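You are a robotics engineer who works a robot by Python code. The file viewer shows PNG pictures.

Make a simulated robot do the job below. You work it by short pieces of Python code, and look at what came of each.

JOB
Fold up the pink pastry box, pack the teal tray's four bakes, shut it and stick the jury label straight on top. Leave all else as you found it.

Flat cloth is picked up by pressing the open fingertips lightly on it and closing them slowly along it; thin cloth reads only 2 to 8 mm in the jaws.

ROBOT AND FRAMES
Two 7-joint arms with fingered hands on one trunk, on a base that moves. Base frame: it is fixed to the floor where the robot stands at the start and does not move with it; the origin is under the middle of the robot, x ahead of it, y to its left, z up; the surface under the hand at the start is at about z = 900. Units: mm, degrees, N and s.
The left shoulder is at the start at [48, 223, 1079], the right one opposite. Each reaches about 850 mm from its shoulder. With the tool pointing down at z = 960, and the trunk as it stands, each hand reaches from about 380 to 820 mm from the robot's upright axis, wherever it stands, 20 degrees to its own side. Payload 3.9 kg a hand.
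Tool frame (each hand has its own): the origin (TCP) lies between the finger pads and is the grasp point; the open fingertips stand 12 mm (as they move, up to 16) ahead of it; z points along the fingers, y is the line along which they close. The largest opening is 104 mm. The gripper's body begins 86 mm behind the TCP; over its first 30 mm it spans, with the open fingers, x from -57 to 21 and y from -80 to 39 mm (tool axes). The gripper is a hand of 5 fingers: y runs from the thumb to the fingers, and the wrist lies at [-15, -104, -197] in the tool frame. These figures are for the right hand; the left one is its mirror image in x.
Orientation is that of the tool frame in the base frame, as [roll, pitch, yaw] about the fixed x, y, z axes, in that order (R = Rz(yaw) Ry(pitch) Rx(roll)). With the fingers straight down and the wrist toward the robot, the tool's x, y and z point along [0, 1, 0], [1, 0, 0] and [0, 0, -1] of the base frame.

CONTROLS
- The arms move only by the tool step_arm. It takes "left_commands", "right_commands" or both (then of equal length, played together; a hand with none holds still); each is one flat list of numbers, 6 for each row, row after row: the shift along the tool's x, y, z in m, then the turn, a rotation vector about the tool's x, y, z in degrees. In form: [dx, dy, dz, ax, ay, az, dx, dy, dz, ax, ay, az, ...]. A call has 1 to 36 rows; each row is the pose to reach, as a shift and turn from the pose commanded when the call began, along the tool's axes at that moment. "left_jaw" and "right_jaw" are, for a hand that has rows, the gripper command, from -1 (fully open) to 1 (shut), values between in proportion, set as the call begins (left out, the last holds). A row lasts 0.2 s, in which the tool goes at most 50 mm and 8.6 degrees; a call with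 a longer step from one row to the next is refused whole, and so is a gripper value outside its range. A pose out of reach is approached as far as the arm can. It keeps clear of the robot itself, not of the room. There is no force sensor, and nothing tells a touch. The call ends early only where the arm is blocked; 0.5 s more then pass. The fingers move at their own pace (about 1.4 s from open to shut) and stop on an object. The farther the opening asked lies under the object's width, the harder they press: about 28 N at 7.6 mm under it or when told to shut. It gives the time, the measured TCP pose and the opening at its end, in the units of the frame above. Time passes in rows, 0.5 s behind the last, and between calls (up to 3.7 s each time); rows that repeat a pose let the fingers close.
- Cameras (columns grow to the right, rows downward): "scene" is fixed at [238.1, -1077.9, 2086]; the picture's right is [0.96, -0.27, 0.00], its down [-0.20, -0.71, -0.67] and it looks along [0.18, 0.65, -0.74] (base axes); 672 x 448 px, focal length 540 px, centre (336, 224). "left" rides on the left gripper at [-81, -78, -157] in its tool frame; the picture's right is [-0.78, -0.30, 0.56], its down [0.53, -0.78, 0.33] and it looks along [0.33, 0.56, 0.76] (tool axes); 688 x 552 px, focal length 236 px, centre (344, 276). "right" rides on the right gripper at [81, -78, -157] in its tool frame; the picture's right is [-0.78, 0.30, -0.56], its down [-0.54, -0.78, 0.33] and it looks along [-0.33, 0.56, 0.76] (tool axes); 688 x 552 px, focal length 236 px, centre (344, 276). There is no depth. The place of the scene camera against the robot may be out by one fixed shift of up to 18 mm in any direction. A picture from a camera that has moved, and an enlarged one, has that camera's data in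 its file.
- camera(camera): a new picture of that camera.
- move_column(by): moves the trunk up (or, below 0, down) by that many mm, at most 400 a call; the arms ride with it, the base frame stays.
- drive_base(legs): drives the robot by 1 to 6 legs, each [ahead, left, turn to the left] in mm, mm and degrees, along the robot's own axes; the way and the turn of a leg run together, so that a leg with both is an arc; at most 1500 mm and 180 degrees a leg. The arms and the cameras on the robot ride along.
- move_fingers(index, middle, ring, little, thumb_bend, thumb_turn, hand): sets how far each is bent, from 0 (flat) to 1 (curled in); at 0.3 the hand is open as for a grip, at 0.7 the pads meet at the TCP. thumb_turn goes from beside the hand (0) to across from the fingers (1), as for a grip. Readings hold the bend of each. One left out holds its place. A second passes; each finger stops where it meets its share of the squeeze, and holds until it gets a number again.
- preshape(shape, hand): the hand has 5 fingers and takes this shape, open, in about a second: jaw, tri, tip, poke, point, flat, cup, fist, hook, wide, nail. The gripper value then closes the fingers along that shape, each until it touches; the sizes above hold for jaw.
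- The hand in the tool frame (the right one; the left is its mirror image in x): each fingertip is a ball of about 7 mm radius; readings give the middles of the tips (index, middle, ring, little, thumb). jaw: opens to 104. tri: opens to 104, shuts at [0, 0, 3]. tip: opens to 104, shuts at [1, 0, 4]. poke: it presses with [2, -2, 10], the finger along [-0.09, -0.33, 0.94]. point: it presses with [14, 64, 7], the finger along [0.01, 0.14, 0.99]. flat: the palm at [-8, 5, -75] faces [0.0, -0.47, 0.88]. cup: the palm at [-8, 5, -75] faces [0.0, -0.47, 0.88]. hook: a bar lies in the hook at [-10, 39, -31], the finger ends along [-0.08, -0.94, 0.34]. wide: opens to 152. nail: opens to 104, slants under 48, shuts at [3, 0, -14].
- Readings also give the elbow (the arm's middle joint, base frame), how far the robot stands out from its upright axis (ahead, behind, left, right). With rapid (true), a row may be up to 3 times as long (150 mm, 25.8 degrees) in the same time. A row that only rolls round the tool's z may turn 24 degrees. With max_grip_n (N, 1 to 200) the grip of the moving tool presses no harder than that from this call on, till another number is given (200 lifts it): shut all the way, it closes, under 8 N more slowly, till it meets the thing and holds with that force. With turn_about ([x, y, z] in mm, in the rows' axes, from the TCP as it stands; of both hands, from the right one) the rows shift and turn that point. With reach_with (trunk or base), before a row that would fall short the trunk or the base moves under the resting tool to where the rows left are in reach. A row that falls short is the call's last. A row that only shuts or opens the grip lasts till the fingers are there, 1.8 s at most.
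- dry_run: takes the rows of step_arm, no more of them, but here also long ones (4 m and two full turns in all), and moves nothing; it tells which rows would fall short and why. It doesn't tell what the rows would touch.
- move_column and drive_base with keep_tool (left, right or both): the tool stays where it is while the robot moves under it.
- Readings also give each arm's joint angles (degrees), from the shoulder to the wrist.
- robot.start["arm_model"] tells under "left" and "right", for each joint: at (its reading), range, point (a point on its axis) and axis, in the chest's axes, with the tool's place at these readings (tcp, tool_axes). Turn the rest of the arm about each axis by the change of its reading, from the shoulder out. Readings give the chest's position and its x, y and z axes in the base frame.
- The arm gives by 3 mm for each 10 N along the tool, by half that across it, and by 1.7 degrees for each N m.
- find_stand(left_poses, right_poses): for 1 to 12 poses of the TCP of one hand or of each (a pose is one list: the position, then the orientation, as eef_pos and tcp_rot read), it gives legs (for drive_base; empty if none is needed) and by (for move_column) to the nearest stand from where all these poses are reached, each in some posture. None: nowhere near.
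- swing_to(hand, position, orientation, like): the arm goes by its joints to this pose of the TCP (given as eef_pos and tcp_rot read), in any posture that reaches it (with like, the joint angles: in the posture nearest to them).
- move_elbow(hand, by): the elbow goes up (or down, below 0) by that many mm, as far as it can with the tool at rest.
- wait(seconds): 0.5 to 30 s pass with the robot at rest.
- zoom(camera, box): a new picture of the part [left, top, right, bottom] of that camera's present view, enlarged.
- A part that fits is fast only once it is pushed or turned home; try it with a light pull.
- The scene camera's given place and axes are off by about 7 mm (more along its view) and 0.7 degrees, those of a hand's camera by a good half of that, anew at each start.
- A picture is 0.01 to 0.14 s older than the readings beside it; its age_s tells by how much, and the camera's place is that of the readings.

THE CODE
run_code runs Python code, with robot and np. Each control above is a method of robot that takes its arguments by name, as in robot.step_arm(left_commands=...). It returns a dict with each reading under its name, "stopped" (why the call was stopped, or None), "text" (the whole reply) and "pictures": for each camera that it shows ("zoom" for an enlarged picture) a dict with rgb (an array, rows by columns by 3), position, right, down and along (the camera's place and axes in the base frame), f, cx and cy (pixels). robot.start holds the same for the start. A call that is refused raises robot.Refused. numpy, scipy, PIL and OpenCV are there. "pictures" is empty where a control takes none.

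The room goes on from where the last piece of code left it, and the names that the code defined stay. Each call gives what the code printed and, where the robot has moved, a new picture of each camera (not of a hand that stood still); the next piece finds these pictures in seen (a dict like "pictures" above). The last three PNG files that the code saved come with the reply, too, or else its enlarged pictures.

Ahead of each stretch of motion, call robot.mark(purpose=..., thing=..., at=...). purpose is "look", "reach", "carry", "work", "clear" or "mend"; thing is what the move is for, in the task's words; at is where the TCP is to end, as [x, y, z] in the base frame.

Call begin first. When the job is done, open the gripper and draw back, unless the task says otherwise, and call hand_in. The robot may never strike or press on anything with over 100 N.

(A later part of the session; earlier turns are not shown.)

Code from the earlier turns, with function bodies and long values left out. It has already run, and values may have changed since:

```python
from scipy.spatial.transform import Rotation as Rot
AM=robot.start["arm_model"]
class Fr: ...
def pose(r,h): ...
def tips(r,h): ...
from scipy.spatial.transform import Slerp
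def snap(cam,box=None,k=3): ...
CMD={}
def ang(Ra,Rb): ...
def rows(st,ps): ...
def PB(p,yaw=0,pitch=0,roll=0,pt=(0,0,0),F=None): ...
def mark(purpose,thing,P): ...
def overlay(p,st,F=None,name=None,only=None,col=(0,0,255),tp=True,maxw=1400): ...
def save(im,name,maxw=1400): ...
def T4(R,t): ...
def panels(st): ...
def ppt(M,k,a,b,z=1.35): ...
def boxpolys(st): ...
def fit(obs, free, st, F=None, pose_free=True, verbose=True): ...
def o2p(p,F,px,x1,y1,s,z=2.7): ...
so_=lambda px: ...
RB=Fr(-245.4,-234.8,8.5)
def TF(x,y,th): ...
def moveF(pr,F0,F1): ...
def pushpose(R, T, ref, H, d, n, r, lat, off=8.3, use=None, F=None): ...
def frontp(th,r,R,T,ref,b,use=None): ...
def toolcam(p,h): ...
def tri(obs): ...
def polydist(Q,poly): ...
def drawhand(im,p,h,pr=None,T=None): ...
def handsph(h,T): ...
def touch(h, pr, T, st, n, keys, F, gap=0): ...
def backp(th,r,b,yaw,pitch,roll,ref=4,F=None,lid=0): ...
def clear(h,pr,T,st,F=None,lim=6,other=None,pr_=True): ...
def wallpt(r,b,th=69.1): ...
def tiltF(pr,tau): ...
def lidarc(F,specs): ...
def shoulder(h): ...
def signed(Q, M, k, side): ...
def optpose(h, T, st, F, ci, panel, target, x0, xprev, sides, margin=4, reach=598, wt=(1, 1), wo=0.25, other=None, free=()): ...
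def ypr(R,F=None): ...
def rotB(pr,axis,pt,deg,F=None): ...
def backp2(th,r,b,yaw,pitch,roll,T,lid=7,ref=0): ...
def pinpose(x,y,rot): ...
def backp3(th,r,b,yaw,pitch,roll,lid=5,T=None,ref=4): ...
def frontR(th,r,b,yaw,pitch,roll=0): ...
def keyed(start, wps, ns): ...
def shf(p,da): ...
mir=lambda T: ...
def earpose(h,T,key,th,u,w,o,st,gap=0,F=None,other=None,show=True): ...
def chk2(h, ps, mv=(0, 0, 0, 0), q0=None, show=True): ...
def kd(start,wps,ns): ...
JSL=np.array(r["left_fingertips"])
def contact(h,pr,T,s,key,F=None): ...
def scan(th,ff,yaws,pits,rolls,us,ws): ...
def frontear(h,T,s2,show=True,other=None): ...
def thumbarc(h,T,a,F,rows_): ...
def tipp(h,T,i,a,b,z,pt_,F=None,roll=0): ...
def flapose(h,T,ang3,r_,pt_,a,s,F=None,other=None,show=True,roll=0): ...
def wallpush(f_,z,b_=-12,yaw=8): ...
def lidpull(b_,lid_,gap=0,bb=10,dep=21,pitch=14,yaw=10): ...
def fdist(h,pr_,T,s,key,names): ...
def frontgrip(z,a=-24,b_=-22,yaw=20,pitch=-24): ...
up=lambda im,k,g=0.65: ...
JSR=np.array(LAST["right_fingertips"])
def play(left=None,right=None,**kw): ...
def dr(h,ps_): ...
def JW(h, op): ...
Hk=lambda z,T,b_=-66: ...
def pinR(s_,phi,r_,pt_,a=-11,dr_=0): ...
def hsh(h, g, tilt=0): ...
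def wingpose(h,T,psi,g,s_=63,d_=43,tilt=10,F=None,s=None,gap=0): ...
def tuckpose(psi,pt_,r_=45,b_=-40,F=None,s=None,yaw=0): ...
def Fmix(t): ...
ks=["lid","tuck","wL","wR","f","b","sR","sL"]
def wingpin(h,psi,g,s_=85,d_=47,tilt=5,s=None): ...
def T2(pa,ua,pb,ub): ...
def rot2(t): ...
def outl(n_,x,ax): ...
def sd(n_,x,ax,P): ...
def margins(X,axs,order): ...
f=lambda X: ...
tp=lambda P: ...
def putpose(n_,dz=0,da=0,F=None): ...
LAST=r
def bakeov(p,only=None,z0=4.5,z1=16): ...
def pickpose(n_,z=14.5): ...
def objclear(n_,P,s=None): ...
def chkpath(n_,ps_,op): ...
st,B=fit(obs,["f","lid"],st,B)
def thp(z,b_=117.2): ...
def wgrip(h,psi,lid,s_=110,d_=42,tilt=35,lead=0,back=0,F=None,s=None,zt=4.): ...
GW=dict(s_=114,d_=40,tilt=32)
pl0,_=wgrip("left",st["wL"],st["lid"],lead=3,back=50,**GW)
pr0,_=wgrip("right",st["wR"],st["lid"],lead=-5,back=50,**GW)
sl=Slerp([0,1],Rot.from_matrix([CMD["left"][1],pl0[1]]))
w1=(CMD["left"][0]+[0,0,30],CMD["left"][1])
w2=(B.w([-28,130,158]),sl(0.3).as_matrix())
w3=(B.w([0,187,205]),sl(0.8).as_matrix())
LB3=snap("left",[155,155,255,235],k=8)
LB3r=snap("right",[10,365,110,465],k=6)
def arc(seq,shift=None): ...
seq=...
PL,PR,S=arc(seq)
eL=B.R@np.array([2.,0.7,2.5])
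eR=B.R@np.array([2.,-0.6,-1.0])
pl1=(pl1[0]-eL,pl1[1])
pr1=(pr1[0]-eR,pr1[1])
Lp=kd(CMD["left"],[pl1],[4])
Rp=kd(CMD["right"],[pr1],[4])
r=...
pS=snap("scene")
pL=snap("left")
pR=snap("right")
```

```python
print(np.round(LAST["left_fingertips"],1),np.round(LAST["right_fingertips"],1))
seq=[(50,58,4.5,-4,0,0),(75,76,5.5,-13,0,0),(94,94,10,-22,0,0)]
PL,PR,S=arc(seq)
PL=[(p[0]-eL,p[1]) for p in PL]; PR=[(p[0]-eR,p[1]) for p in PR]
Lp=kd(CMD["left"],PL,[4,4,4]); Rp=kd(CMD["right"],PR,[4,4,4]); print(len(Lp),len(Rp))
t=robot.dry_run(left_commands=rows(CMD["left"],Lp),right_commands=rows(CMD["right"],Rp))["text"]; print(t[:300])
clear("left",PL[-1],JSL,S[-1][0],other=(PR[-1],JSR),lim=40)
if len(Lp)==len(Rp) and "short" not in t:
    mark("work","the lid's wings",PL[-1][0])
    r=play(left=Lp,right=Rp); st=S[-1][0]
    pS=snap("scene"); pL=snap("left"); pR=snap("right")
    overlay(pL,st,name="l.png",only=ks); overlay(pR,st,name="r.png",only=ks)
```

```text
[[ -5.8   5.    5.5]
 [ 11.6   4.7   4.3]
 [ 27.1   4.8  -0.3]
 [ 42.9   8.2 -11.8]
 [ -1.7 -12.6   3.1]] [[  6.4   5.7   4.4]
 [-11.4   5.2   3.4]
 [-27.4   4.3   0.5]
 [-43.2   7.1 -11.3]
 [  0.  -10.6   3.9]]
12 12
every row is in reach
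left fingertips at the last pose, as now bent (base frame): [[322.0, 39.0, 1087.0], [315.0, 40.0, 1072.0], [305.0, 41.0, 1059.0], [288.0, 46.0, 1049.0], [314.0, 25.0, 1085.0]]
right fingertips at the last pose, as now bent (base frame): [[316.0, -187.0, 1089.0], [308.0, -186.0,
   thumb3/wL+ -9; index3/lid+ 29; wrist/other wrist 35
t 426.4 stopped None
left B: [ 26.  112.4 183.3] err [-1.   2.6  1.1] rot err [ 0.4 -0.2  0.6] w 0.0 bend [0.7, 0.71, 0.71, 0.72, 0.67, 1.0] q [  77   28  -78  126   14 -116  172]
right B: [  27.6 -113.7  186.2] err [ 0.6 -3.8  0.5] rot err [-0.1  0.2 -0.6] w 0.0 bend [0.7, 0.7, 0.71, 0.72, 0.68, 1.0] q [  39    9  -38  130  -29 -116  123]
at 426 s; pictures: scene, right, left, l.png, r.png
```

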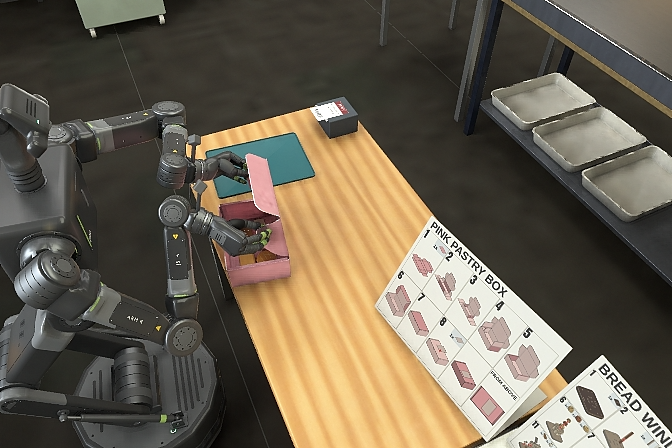

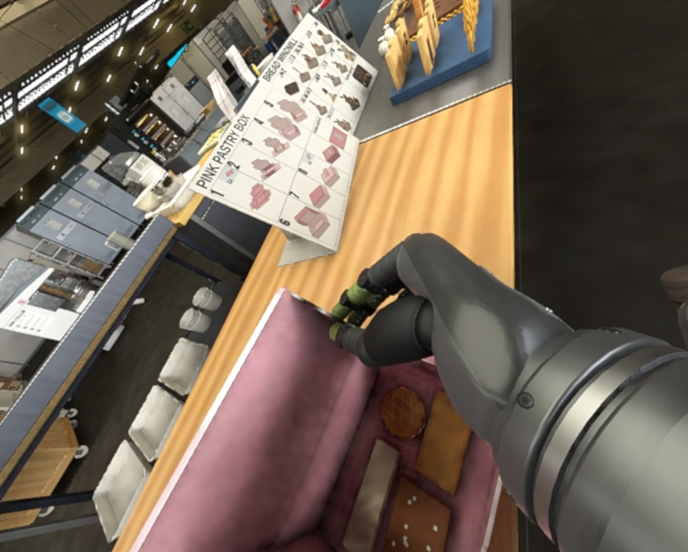

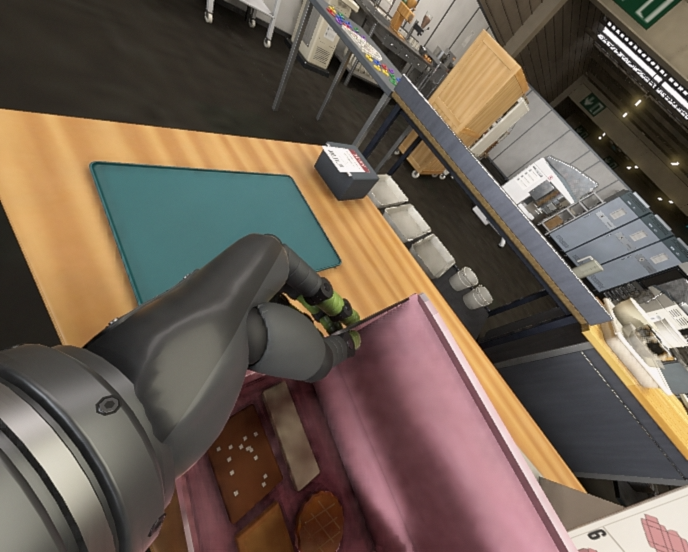

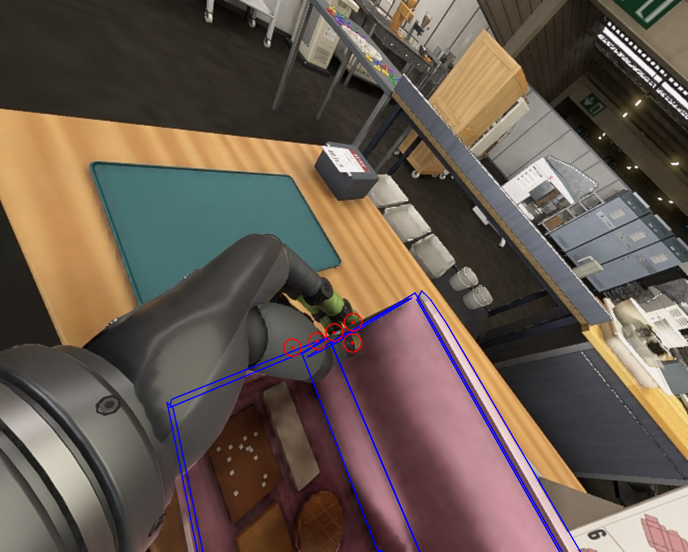

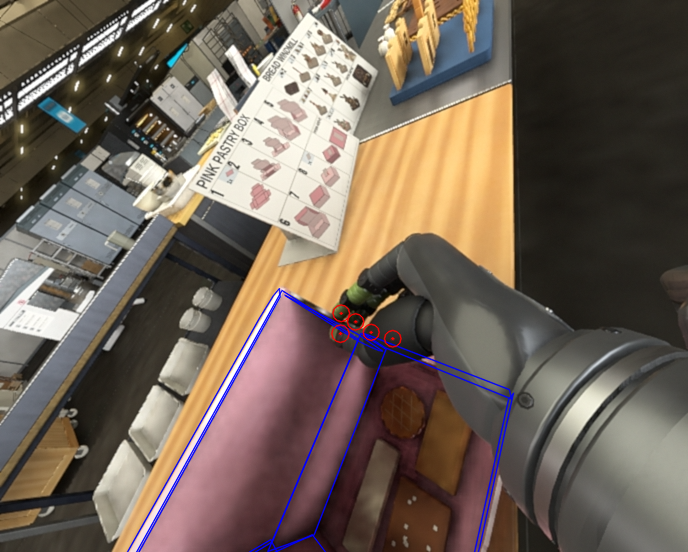

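```python
z=snap("scene",[205,140,315,295],k=6); overlay(z,st,name="z.png",only=ks,tp=False); save(z["rgb"],"z0.png")
for h,n_ in (("left","wL"),("right","wR")):
    Tp=B.l(tips(LAST,h)); M=panels(st)[n_]; print(h,np.round((Tp-M[:3,3])@M[:3,:3],1).tolist())
seq=[(94,94,21,-22,2,0),(93,93,34,-22,13,1.5),(92,92,46,-22,26,3)]
PL,PR,S=arc(seq)
PL=[(p[0]-eL,p[1]) for p in PL]; PR=[(p[0]-eR,p[1]) for p in PR]
Lp=kd(CMD["left"],PL,[4,4,4]); Rp=kd(CMD["right"],PR,[4,4,4]); print(len(Lp),len(Rp))
t=robot.dry_run(left_commands=rows(CMD["left"],Lp),right_commands=rows(CMD["right"],Rp))["text"]; print(t[:900])
chk2("left",Lp[::2]); chk2("right",Rp[::2]); print(LAST["left_elbow"] if "left_elbow" in LAST else [k for k in LAST])
```

```text
left [[270.3, 150.9, -4.2], [255.3, 161.2, -4.7], [242.8, 171.9, -5.3], [235.5, 190.2, -10.0], [268.3, 158.8, 9.1]]
right [[269.9, -149.4, -8.3], [257.0, -158.0, -8.3], [244.0, -169.1, -7.3], [238.9, -187.1, -10.8], [269.5, -157.8, 6.7]]
12 12
every row is in reach
left fingertips at the last pose, as now bent (base frame): [[284.0, 39.0, 1038.0], [288.0, 40.0, 1020.0], [287.0, 40.0, 1003.0], [278.0, 44.0, 986.0], [280.0, 26.0, 1030.0]]
right fingertips at the last pose, as now bent (base frame): [[291.0, -189.0, 1038.0], [294.0, -188.0, 1022.0], [293.0, -187.0, 1005.0], [284.0, -191.0, 988.0], [285.0, -174.0, 1032.0]]
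 ok 14 [ 26  -9 -30 127 -40 -95 108] elbow [-318.  165.   -3.] wrist [-186.   73.  254.]
 ok 15 [ 21  -7 -32 129 -43 -88 112] elbow [-346.  177.  -18.] wrist [-201.   73.  227.]
 ok 15 [ 15  -4 -34 129 -48 -79 119] elbow [-378.  188.  -31.] wrist [-213.   73.  197.]
 ok 16 [  9  -2 -35 128 -55 -69 127] elbow [-412.  195.  -39.] wrist [-221.   72.  161.]
 ok 19 [  3  -2 -34 125 -63 -58 136] elbow [-442.  196.  -43.] wrist [-224.   71.  127.]
 ok 22 [  0  -1 -34 121 -74 -51 148] elbow [-460.  200.  -44.] wrist [-223.   69.   93.]
 ok 13 [ 24 -10 -26 131 -46 -97 105] elbow [-308. -155.   -8.] wrist [-187.  -73.  257.]
 ok 11 [ 18  -7 -29 133 -49 -90 110] elbow [-336. -172.  -23.] wrist [-202.  -73.  231.]
 ok 11 [ 12  -4 -31 133 -51 -81 117] elbow [-365. -191.  -34.] wrist [-212.  -76.  200.]
 ok 12 [  6  -1 -30 132 -55 -70 125] elbow [-399. -208.  -42.] wrist [-218.  -81.  165.]
 ok 14 [  1  -1 -28 130 -61 -57 134] elbow [-431. -214.  -45.] wrist [-219.  -86.  130.]
 ok 18 [ -4  -2 -25 126 -70 -45 144] elbow [-456. -211.  -44.] wrist [-215.  -91.   96.]
[112.3, 303.2, 1110.7]
at 426 s; pictures: scene, z.png, z0.png
```

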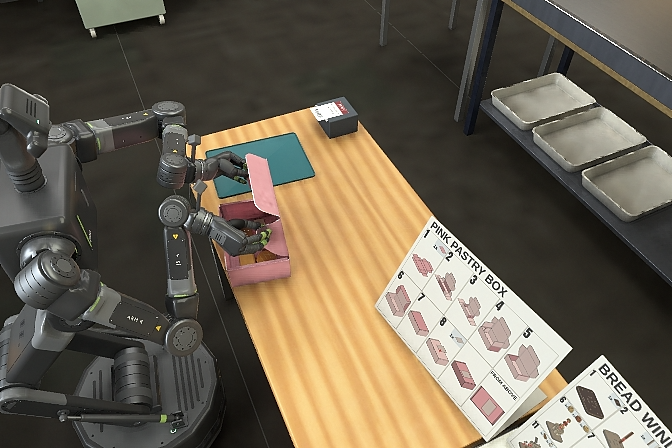

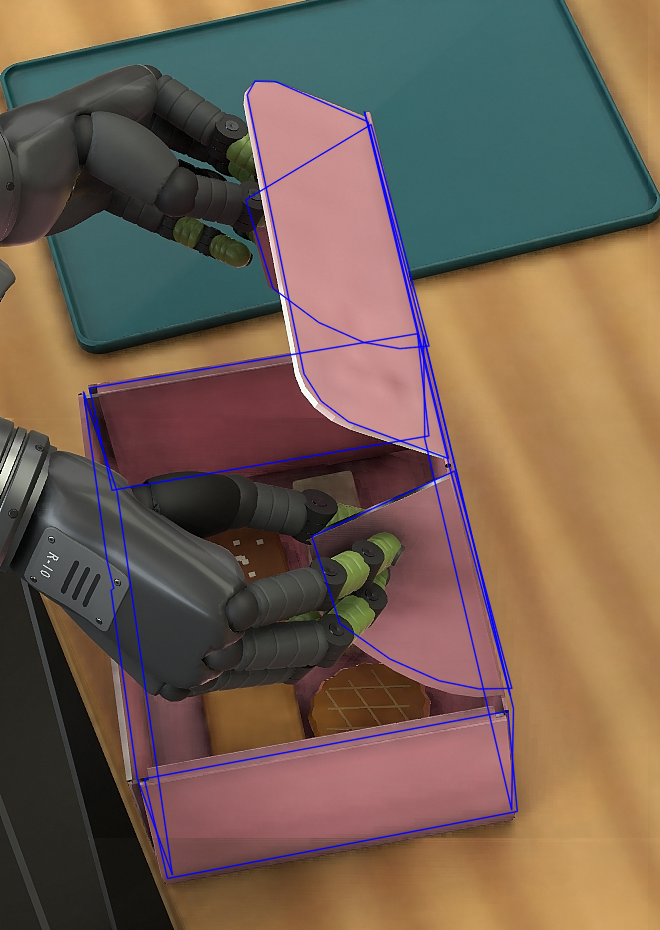

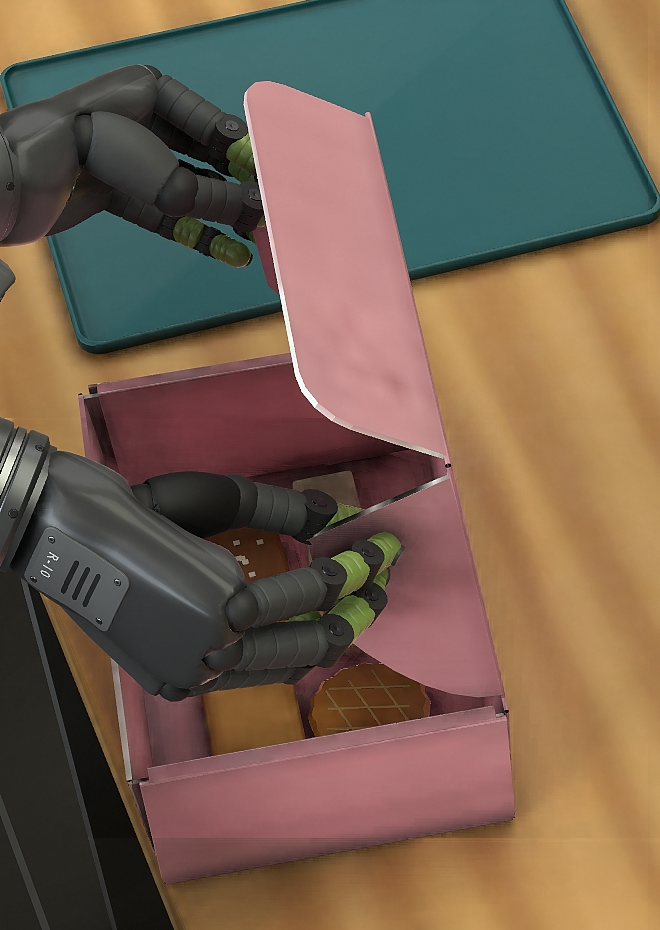

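```python
seq=[(93,94,21,-22,2,0),(91,92,34,-22,13,1.5),(89,90,46,-22,26,3)]
PL,PR,S=arc(seq)
PL=[(p[0]-eL,p[1]) for p in PL]; PR=[(p[0]-eR,p[1]) for p in PR]
Lp=kd(CMD["left"],PL,[4,4,4]); Rp=kd(CMD["right"],PR,[4,4,4])
t=robot.dry_run(left_commands=rows(CMD["left"],Lp),right_commands=rows(CMD["right"],Rp))["text"]; print(t[:60])
if t.startswith("every row"):
    mark("work","the box's lid",PL[-1][0])
    r=play(left=Lp,right=Rp); st,B2=S[-1]; st=dict(st,wL=91,wR=91)
    pS=snap("scene",[200,150,320,300],k=6); pL=snap("left"); pR=snap("right")
    overlay(pS,st,F=B2,name="z.png",only=ks,tp=False); overlay(pL,st,F=B2,name="l.png",only=ks); overlay(pR,st,F=B2,name="r.png",only=ks)
```

```text
every row is in reach
left fingertips at the last pose, as n
t 429.2 stopped None
left B: [ -6.4 114.9 130.5] err [1.1 2.9 1.8] rot err [-0.  -0.1  1.1] w 0.0 bend [0.69, 0.71, 0.71, 0.72, 0.67, 1.0] q [ 37  29 -75 120 -59 -94 172]
right B: [   3.9 -117.5  133.6] err [-0.5 -3.4  1.4] rot err [-0.   0.1 -0.7] w 0.0 bend [0.7, 0.7, 0.71, 0.72, 0.68, 1.0] q [ 16  28 -50 125 -65 -75 165]
at 429 s; pictures: scene, right, left, z.png, l.png, r.png
```

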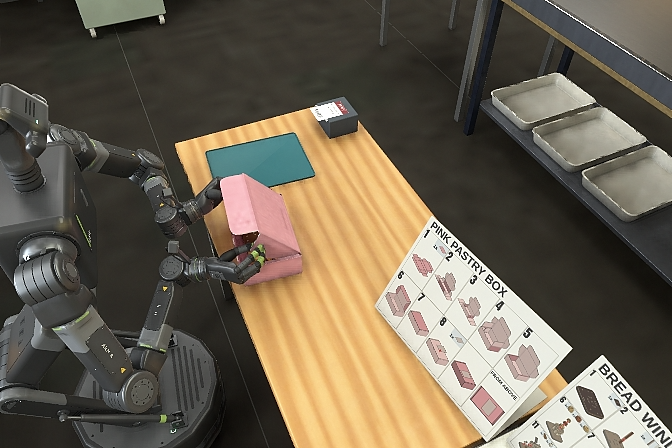

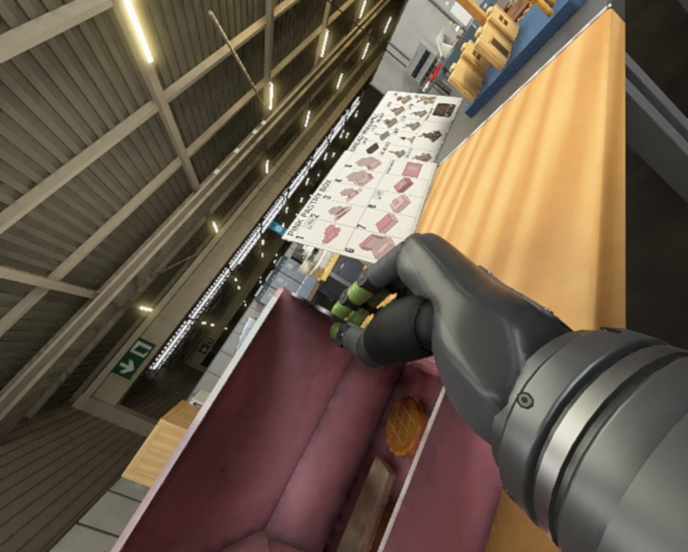

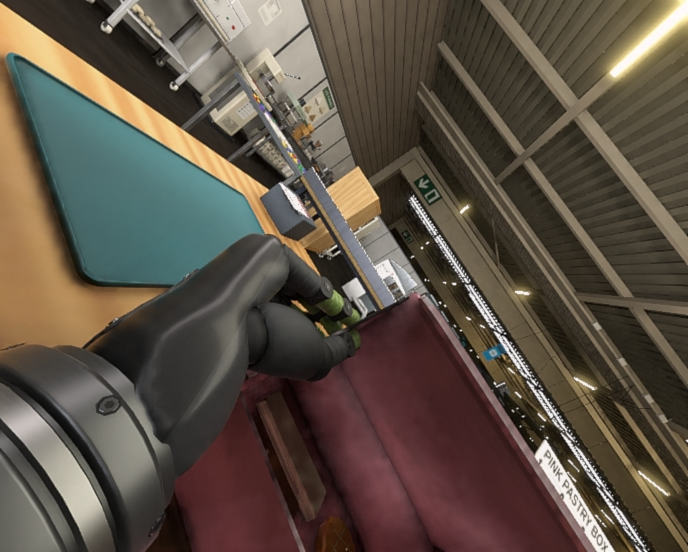

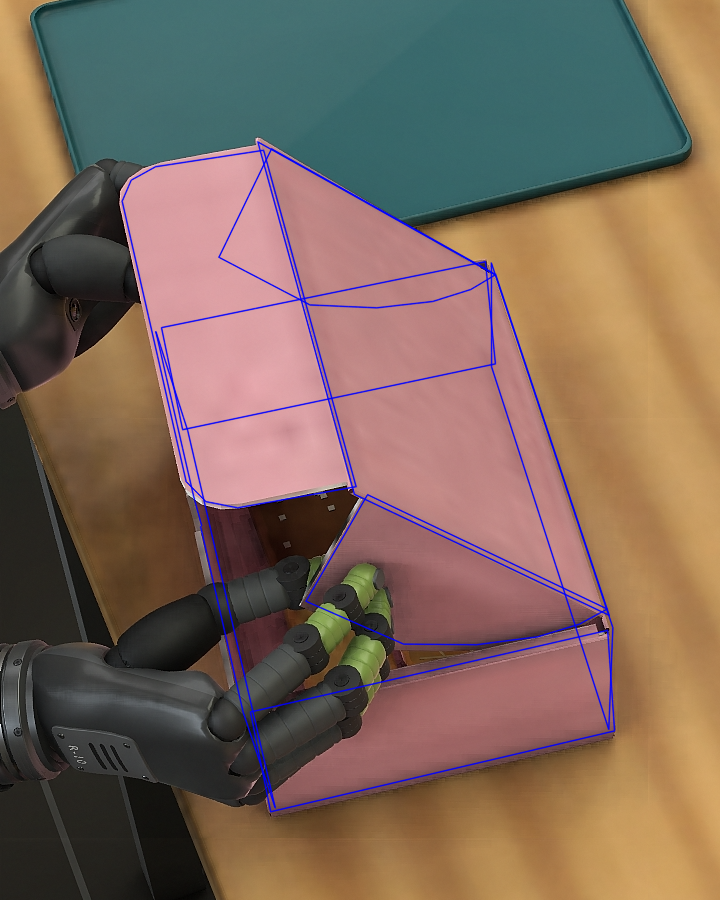

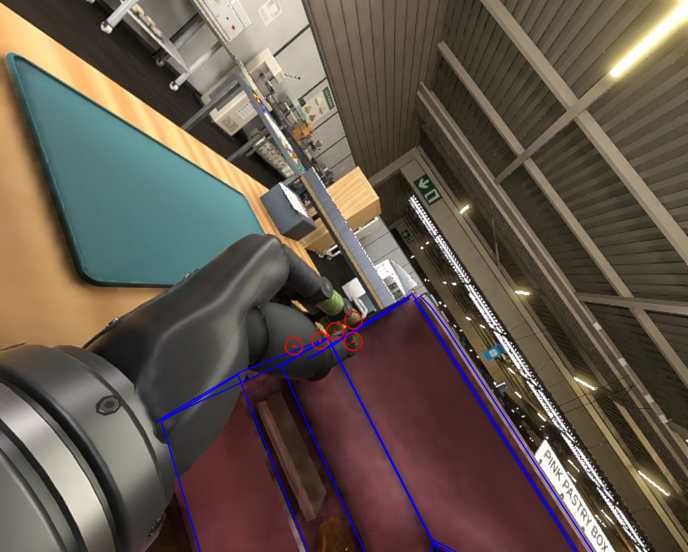

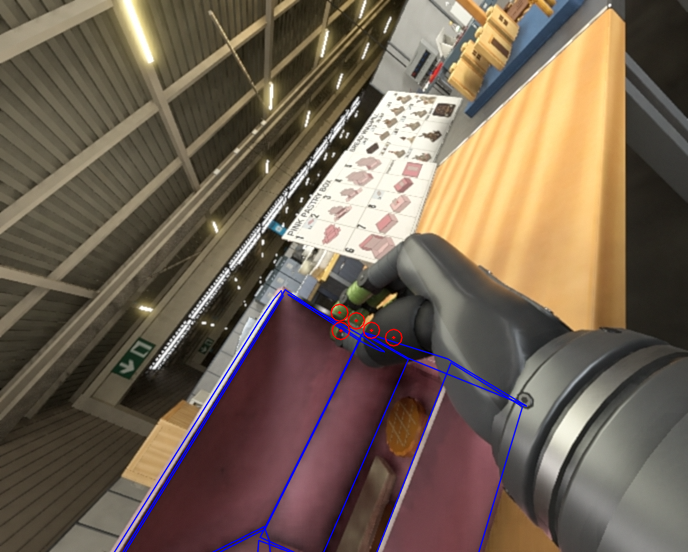

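```python
B=B2; print(B.o,B.th,RB.l(B.o))
z=snap("scene",[255,245,310,275],k=12); save(up(z["rgb"],1.5,0.8),"z0.png")
for op in (50,70,90,104):
    T=JW("right",op); N,C,r_=handsph("right",T); c=C[N=="thumb3"]; d=c[-1]-c[0]; print(op,T[4].round(1),T[0].round(1),(d/np.linalg.norm(d)).round(2))
OP=80; TRt=JW("right",OP)
def thtuck(lid,psi,r_,pitch,b_=10,yaw=15,gap=0,roll=0):
    s=dict(st,lid=lid,tuck=psi); p=ppt(panels(s),"tuck",305.7+r_,b_,-8.4-gap); return PB(p,yaw,pitch,roll,pt=TRt[4]),s
LH=(pose(LAST,"left"),np.array(LAST["left_fingertips"]))
for lid,psi,r_,pt_ in [(46,45,53,-20),(46,62,51,-14),(46,78,50,-8),(54,95,48,2),(64,105,46,10),(70,103,46,12),(75,98,45,12)]:
    P,s=thtuck(lid,psi,r_,pt_); M=panels(s)
    print(lid,psi,"tcp",B.l(P[0]).round(),"thumb",B.l(P[0]+P[1]@TRt[4]).round(),"tip",ppt(M,"tuck",372.7,0,-1.35).round(1),chk2("right",[P],show=False),end="")
    clear("right",P,TRt,s,lim=25,other=LH)
    if lid==46: clear("left",LH[0],LH[1],s,lim=25)
print("backstop")
TLb=JW("left",40); P1,s1=thtuck(46,78,50,-8); P2,s2=thtuck(75,98,45,12)
for yaw,pt_,ro in [(-90,20,0),(-90,20,15),(-90,20,-15),(-75,15,-15),(-75,25,-20),(-90,30,-15),(-100,25,-10)]:
    P=touch("left",PB([88,50,42],yaw,pt_,ro),TLb,s1,[1,0,0],["b"],B,gap=1)
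    print(yaw,pt_,ro,B.l(P[0]).round(),B.l(P[0]+TLb@P[1].T)[[0,4]].round().tolist(),chk2("left",[P],show=False,q0=[77,44,-72,111,75,-56,10]),end=""); clear("left",P,TLb,s1,lim=25,other=(P1,TRt)); clear("left",P,TLb,s2,lim=25,other=(P2,TRt))
```

```text
[309.6 -73.2 900. ] 1.3483983216596604 [572.7  77.8   0. ]
50 [ -1.4 -33.    2.7] [ 6.1 32.2  4.3] [-0.2  0.4  0.9]
70 [ -0.7 -43.2   2.6] [ 6.1 41.7  4.1] [-0.2  0.3  0.9]
90 [  0.  -53.1   2.6] [ 6.  51.3  3.8] [-0.2  0.1  1. ]
104 [  0.  -59.3   2.4] [ 5.8 58.5  3. ] [-0.1  0.   1. ]
46 45 tcp [-27.  22. 185.] thumb [-71.  10. 199.] tip [-85.8   0.  193.2] [30]   thumb3/tuck- -2; index3/lid- -0
   thumb3/wL+ -2; little3/pL- 3; little3/sL- 3; little3/iL+ 5; little3/efL- 6; palm/f- 17
46 62 tcp [-25.  23. 175.] thumb [-70.  10. 184.] tip [-84.3   0.  173.4] [33]   thumb3/tuck- -1; index3/lid- -1
   thumb3/wL+ -2; little3/pL- 3; little3/sL- 3; little3/iL+ 5; little3/efL- 6; palm/f- 17
46 78 tcp [-20.  23. 166.] thumb [-66.  10. 171.] tip [-77.7   0.  156. ] [35]   thumb3/tuck- -2; index3/lid- 1
   thumb3/wL+ -2; little3/pL- 3; little3/sL- 3; little3/iL+ 5; little3/efL- 6; palm/f- 17; thumb2/tuck+ 17
54 95 tcp [-22.  23. 143.] thumb [-68.  10. 138.] tip [-73.4   0.  118.8] [36]   thumb3/tuck- -2; index3/lid- 2
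64 105 tcp [-24.  22. 120.] thumb [-69.  10. 109.] tip [-67.9   0.   86.5] [29]   thumb3/tuck- -2; index3/lid- 2
70 103 tcp [-29.  22. 106.] thumb [-74.  10.  93.] tip [-70.7   0.   71. ] [26]   index3/lid- -2; thumb3/tuck- -2; thumb3/f+ 12
75 98 tcp [-33.  22.  94.] thumb [-78.  10.  81.] tip [-75.6   0.   58.5] [26]   index3/lid- -8; thumb3/tuck- -1; thumb3/f+ -0; cam/other cam 36
backstop
-90 20 0 [104.  50.  42.] [[98.0, 23.0, 47.0], [105.0, 75.0, 30.0]] [32]   thumb1/b- 1; thumb1/lid- 1; thumb1/wL+ 4; thumb1/ebL+ 8; thumb1/iL- 12; thumb1/pL- 12; thumb1/sL+ 12; thumb3/table 21
   thumb1/b- 1; thumb1/lid- 1; thumb1/wL+ 4; thumb1/ebL+ 8; thumb1/iL- 12; thumb1/pL- 12; thumb1/sL+ 12; thumb3/table 21
-90 20 15 [113.  50.  42.] [[106.0, 23.0, 45.0], [117.0, 75.0, 31.0]] [38]   thumb1/b- 1; thumb1/lid- 1; thumb1/wL+ 3; thumb1/ebL+ 8; thumb1/iL- 11; thumb1/pL- 11; thumb1/sL+ 12; thumb3/table 22
   thumb1/b- 1; thumb1/lid- 1; thumb1/wL+ 4; thumb1/ebL+ 8; thumb1/iL- 11; thumb1/pL- 11; thumb1/sL+ 12; thumb3/table 22
-90 20 -15 [97. 50. 42.] [[93.0, 23.0, 49.0], [95.0, 75.0, 30.0]] [-99]   thumb2/b- 1; thumb1/lid- 3; thumb1/wL+ 6; thumb1/ebL+ 10; thumb1/iL- 14; thumb1/pL+ 14; thumb1/sL+ 14; thumb3/table 22; thumb3/base+ 23
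   thumb2/b- 1; thumb1/lid- 3; thumb1/wL+ 6; thumb1/ebL+ 10; thumb1/iL- 14; thumb1/pL+ 14; thumb1/sL+ 14; thumb3/table 22; thumb3/base+ 23
-75 15 -15 [107.  50.  42.] [[109.0, 22.0, 46.0], [99.0, 75.0, 32.0]] [31]   thumb2/b- 1; thumb2/lid- 1; thumb1/wL+ 6; thumb1/ebL+ 12; thumb1/iL- 14; thumb1/pL- 14; thumb1/sL+ 15; thumb3/table 24
   thumb2/b- 1; thumb2/lid- 1; thumb1/wL+ 7; thumb1/ebL+ 12; thumb1/iL- 14; thumb1/pL- 14; thumb1/sL+ 15; thumb3/table 24
-75 25 -20 [109.  50.  42.] [[113.0, 24.0, 51.0], [99.0, 72.0, 28.0]] [29]   thumb1/b- 1; thumb1/lid- 1; thumb1/wL+ 4; thumb1/ebL+ 7; thumb1/iL- 11; thumb1/sL+ 11; thumb1/pL+ 12; thumb3/table 20; thumb3/base+ 24
   thumb1/b- 1; thumb1/lid- 1; thumb1/wL+ 4; thumb1/ebL+ 7; thumb1/iL- 11; thumb1/sL+ 11; thumb1/pL+ 12; thumb3/table 20; thumb3/base+ 24
-90 30 -15 [99. 50. 42.] [[95.0, 24.0, 53.0], [96.0, 73.0, 26.0]] [-99]   thumb2/b- 1; thumb1/lid- 4; thumb1/wL+ 5; thumb1/ebL+ 6; thumb1/sL+ 10; thumb1/iL- 11; thumb1/pL+ 12; thumb3/table 18; thumb3/base+ 20
   thumb2/b- 1; thumb1/lid- 4; thumb1/wL+ 6; thumb1/ebL+ 6; thumb1/sL+ 10; thumb1/iL- 11; thumb1/pL+ 12; thumb3/table 18; thumb3/base+ 20
-100 25 -10 [101.  50.  42.] [[92.0, 25.0, 50.0], [104.0, 74.0, 28.0]] [-99]   index2/b- 1; index2/lid- 2; thumb1/wL+ 16; thumb1/ebL+ 17; thumb3/table 19; thumb1/sL+ 22; thumb1/iL- 23; thumb1/pL+ 23
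   index2/b- 1; index2/lid- 2; thumb1/wL+ 16; thumb1/ebL+ 17; thumb3/table 19; thumb1/sL+ 22; thumb1/iL- 23; thumb1/pL+ 23
at 429 s; pictures: z0.png
```

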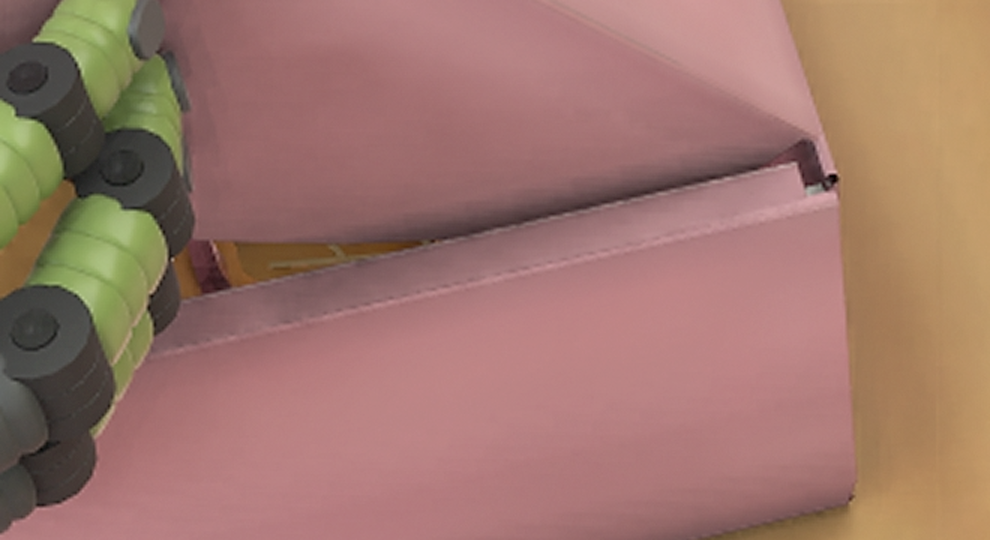

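```python
qs=[77,44,-72,111,75,-56,10]
for yaw,pt_,ro,z_ in [(-90,10,-10,52),(-90,15,-8,54),(-85,10,-15,52),(-90,8,-5,54),(-95,12,-8,54),(-80,10,-20,52),(-90,12,0,56)]:
    P=touch("left",PB([88,50,z_],yaw,pt_,ro),TLb,s1,[1,0,0],["b"],B,gap=1)
    print(yaw,pt_,ro,B.l(P[0]).round(),B.l(P[0]+TLb@P[1].T)[[0,4]].round().tolist(),chk2("left",[P],show=False,q0=qs),end=""); clear("left",P,TLb,s1,lim=14,other=(P1,TRt))
# right hand: release, withdraw, come over the lid
c=CMD["right"]; T30=JW("right",32)
P0,s0=thtuck(46,45,53,-20,gap=14)
sl=Slerp([0,1],Rot.from_matrix([c[1],P0[1]])); print(ang(c[1],P0[1]))
w1=(c[0]+B.R@np.array([-48,-10,4.]),c[1]); w2=(B.w([-100,-178,175]),sl(0.22).as_matrix()); w3=(B.w([-75,-150,245]),sl(0.62).as_matrix()); w4=(B.w([-38,-50,240]),sl(0.92).as_matrix())
Rp=kd(c,[w1,w2,w3,w4,P0],[3,3,4,3,3]); print(len(Rp))
for i,b in enumerate(Rp):
    T=T30 if i<6 else TRt
    print(i,B.l(b[0]).round(),end=""); clear("right",b,T,st,lim=18,other=LH)
print(dr("right",Rp)); print(chk2("right",Rp,show=False))
```

```text
-90 10 -10 [98. 50. 52.] [[92.0, 23.0, 53.0], [98.0, 77.0, 44.0]] [5]   index3/b- 1; index2/lid- 2; thumb2/wL+ 11
-90 15 -8 [98. 50. 54.] [[93.0, 23.0, 58.0], [98.0, 76.0, 44.0]] [20]   thumb2/b- 1; thumb2/lid- 1; thumb2/wL+ 9
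-85 10 -15 [100.  50.  52.] [[97.0, 22.0, 54.0], [97.0, 77.0, 44.0]] [-99]   thumb2/b- 1; thumb2/lid- 2; thumb2/wL+ 12
-90 8 -5 [99. 50. 54.] [[93.0, 23.0, 54.0], [100.0, 77.0, 47.0]] [27]   index2/b- 1; index2/lid- 1; thumb2/wL+ 12
-95 12 -8 [101.  50.  54.] [[93.0, 23.0, 56.0], [104.0, 77.0, 45.0]] [-99]   index2/b- 1; index2/lid- 2
-80 10 -20 [103.  50.  52.] [[102.0, 22.0, 54.0], [97.0, 76.0, 45.0]] [-99]   thumb2/b- 1; thumb2/lid- 3; thumb2/wL+ 12
-90 12 0 [101.  50.  56.] [[95.0, 23.0, 57.0], [102.0, 77.0, 48.0]] [33]   thumb2/b- 1; thumb2/lid- 1; thumb2/wL+ 10
132.61207337551053
22
0 [ -47. -114.  133.]   thumb3/wR+ 12; little3/pR- 15; little3/sR- 15
1 [ -64. -118.  134.]   
2 [ -76. -123.  136.]   
3 [ -84. -135.  142.]   
4 [ -92. -153.  152.]   
5 [ -98. -170.  164.]   
6 [-100. -178.  175.]   
7 [ -99. -177.  186.]   
8 [ -97. -175.  199.]   
9 [ -94. -172.  212.]   
10 [ -90. -168.  225.]   
11 [ -85. -163.  235.]   
12 [ -80. -157.  242.]   
13 [ -75. -150.  245.]   
14 [ -69. -139.  245.]   
15 [ -61. -120.  244.]   
16 [-52. -98. 243.]   
17 [-44. -73. 242.]   
18 [-38. -50. 240.]   
19 [-33. -27. 233.]   
20 [-29.  -3. 218.]   
21 [-26.  22. 199.]   index3/lid- 10; thumb3/tuck- 12
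right hand would fall short: row 5, 6, 7, 8, 9, 10, 11, 12, 13, 14, 15, 16, 17, 18, 19, 20, 21, 22 (row 5: joint 4 at its end (1 is at the shoulder); short by 4.0 mm and 
[17, 14, 12, 6, -99, -99, -99, -99, -99, -99, -99, 0, 5, 10, 16, 22, 29, 34, 31, 31, 30, 30]
at 429 s; pictures: scene
```

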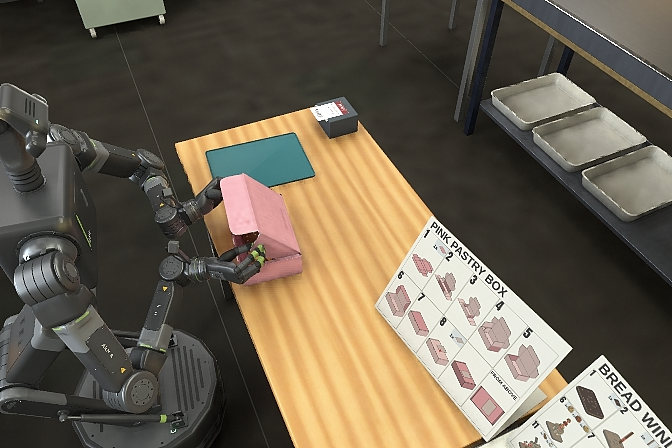

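```python
for ws in [[([-66,-178,138],0.08),([-15,-205,195],0.48),([-18,-115,250],0.86)],[([-62,-172,136],0.05),([0,-200,185],0.45),([-12,-120,248],0.85)]]:
    w1=(c[0]+B.R@np.array([-42,-10,2.]),c[1]); W=[w1]+[(B.w(p),sl(f).as_matrix()) for p,f in ws]+[P0]
    Rp=kd(c,W,[2,3,4,3,4]); print(len(Rp))
    for i,b in enumerate(Rp):
        T=T30 if i<5 else TRt
        o=clear("right",b,T,st,lim=18,other=LH,pr_=False)
        if o: print(i,B.l(b[0]).round(),o[:3])
    print(dr("right",Rp)); print(chk2("right",Rp,show=False))
```

```text
22
0 [ -56. -116.  133.] [(14.6, 'thumb3', 'wR+'), (16.8, 'little3', 'pR-'), (16.8, 'little3', 'sR-')]
21 [-26.  22. 199.] [(9.7, 'index3', 'lid-'), (12.4, 'thumb3', 'tuck-')]
every row is in reach
[16, 13, 10, 8, 6, 4, 3, 3, 5, 7, 10, 13, 17, 21, 25, 31, 36, 34, 32, 31, 31, 30]
23
0 [ -56. -116.  133.] [(14.5, 'thumb3', 'wR+'), (17.1, 'little3', 'pR-'), (17.1, 'little3', 'sR-')]
22 [-26.  22. 199.] [(9.7, 'index3', 'lid-'), (12.4, 'thumb3', 'tuck-')]
every row is in reach
[16, 13, 11, 9, 8, 6, 5, 5, 7, 9, 12, 15, 17, 20, 24, 28, 33, 38, 34, 33, 32, 31, 30]
at 429 s; pictures: scene
```

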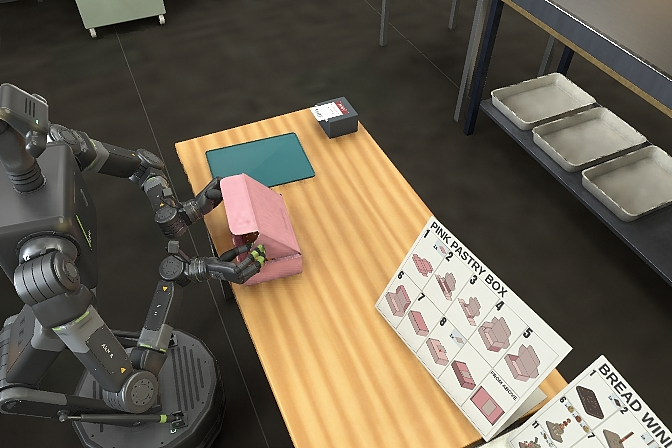

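```python
pre=[(c[0]+B.R@np.array([-0.6,0,0]),c[1]),(c[0]+B.R@np.array([-3,-0.5,0]),c[1])]
mark("clear","the lid's right wing",Rp[4][0])
r=play(right=pre+Rp[:5],right_jaw=0.4)
if not r["stopped"]:
    mark("reach","the lid's tuck flap",P0[0])
    r=play(right=Rp[5:],right_jaw=-0.54)
pS=snap("scene",[200,150,320,300],k=6); pL=snap("left"); pR=snap("right")
overlay(pS,st,name="z.png",only=ks,tp=False); overlay(pR,st,name="r.png",only=ks)
```

```text
t 432.1 stopped None
left B: [-28.7 108.1 132. ] err [-1.1 -5.5  3.3] rot err [-0.1  0.1 -0.1] w 0.0 bend [0.71, 0.72, 0.72, 0.72, 0.66, 1.0] q [ 37  28 -76 120 -59 -93 172]
right B: [ -61.8 -168.2  137.6] err [0.2 3.8 1.6] rot err [0.6 0.2 0.4] w 49.3 bend [0.58, 0.58, 0.58, 0.58, 0.46, 0.99] q [  8  44 -44 136 -57 -71 166]
t 436.7 stopped None
left B: [-25.7 115.3 130.5] err [1.8 1.6 1.8] rot err [-0.2  0.   0.4] w 0.0 bend [0.7, 0.72, 0.72, 0.72, 0.67, 1.0] q [ 38  29 -75 121 -58 -93 172]
right B: [-24.1  23.2 199.5] err [2.  1.  0.1] rot err [0.3 0.1 0.1] w 80.2 bend [0.39, 0.39, 0.39, 0.4, 0.4, 0.99] q [  95   14  -68   85   77 -103   53]
at 437 s; pictures: scene, right, z.png, r.png
```

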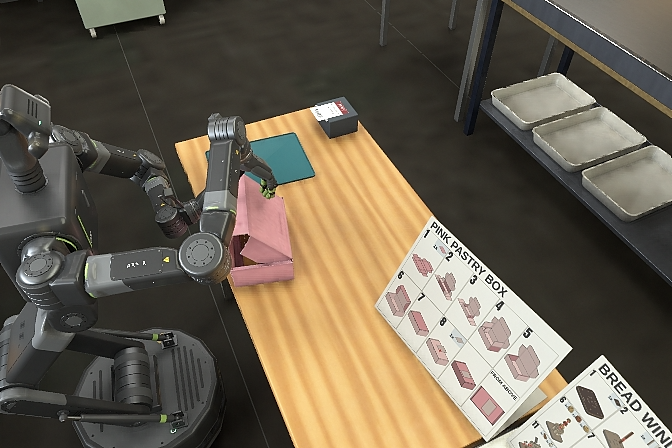

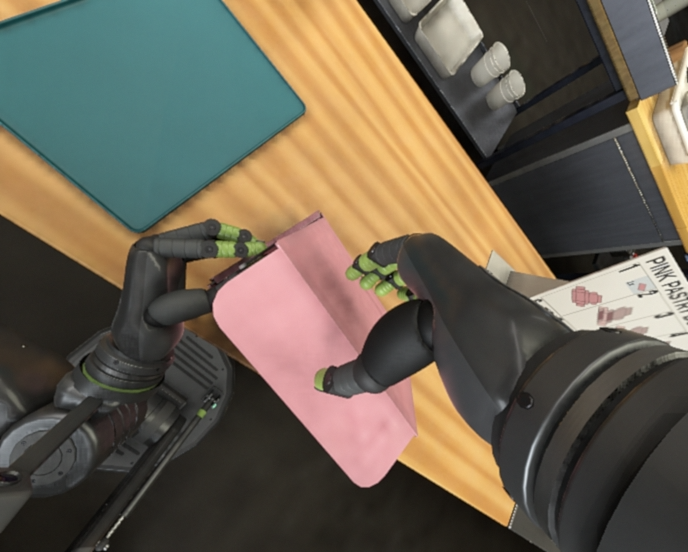

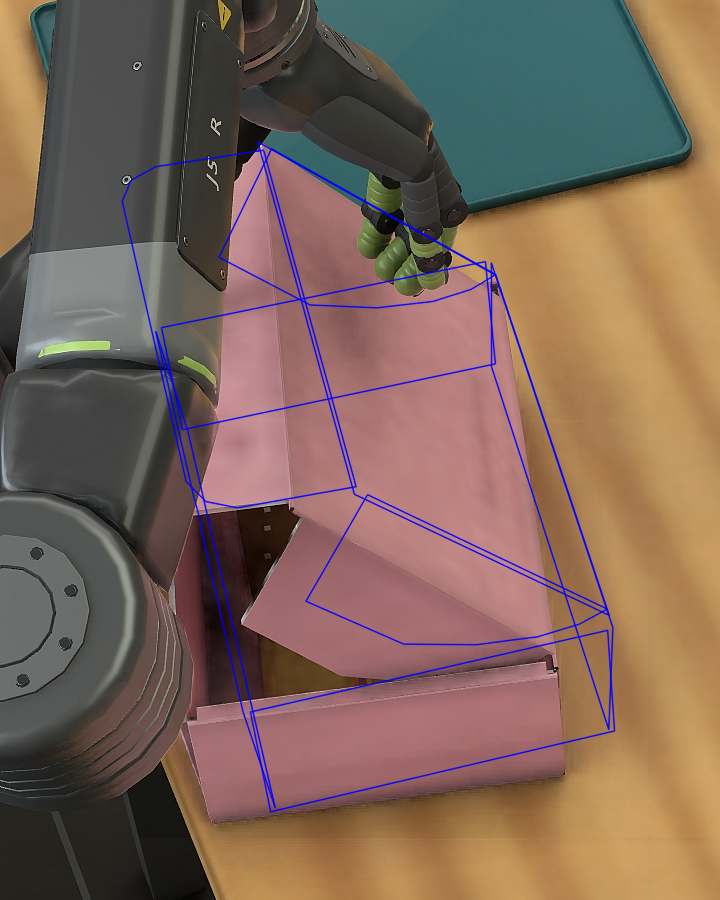

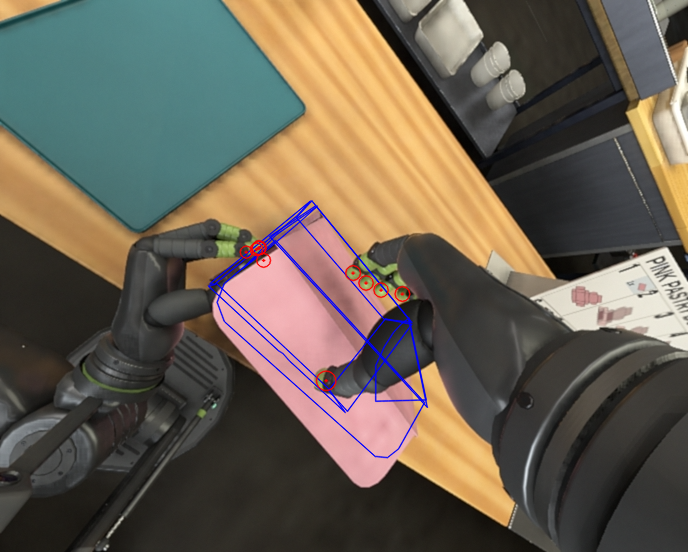

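```python
z=snap("scene",[222,225,302,295],k=12); save(up(z["rgb"],1,0.8),"z0.png")
zL=snap("left",[180,280,560,552],k=3); save(up(zL["rgb"],1,0.55),"zl.png")
zR=snap("right",[195,190,435,500],k=3); save(up(zR["rgb"],1,0.8),"zr.png")
```

```text
at 437 s; pictures: z0.png, zl.png, zr.png
```

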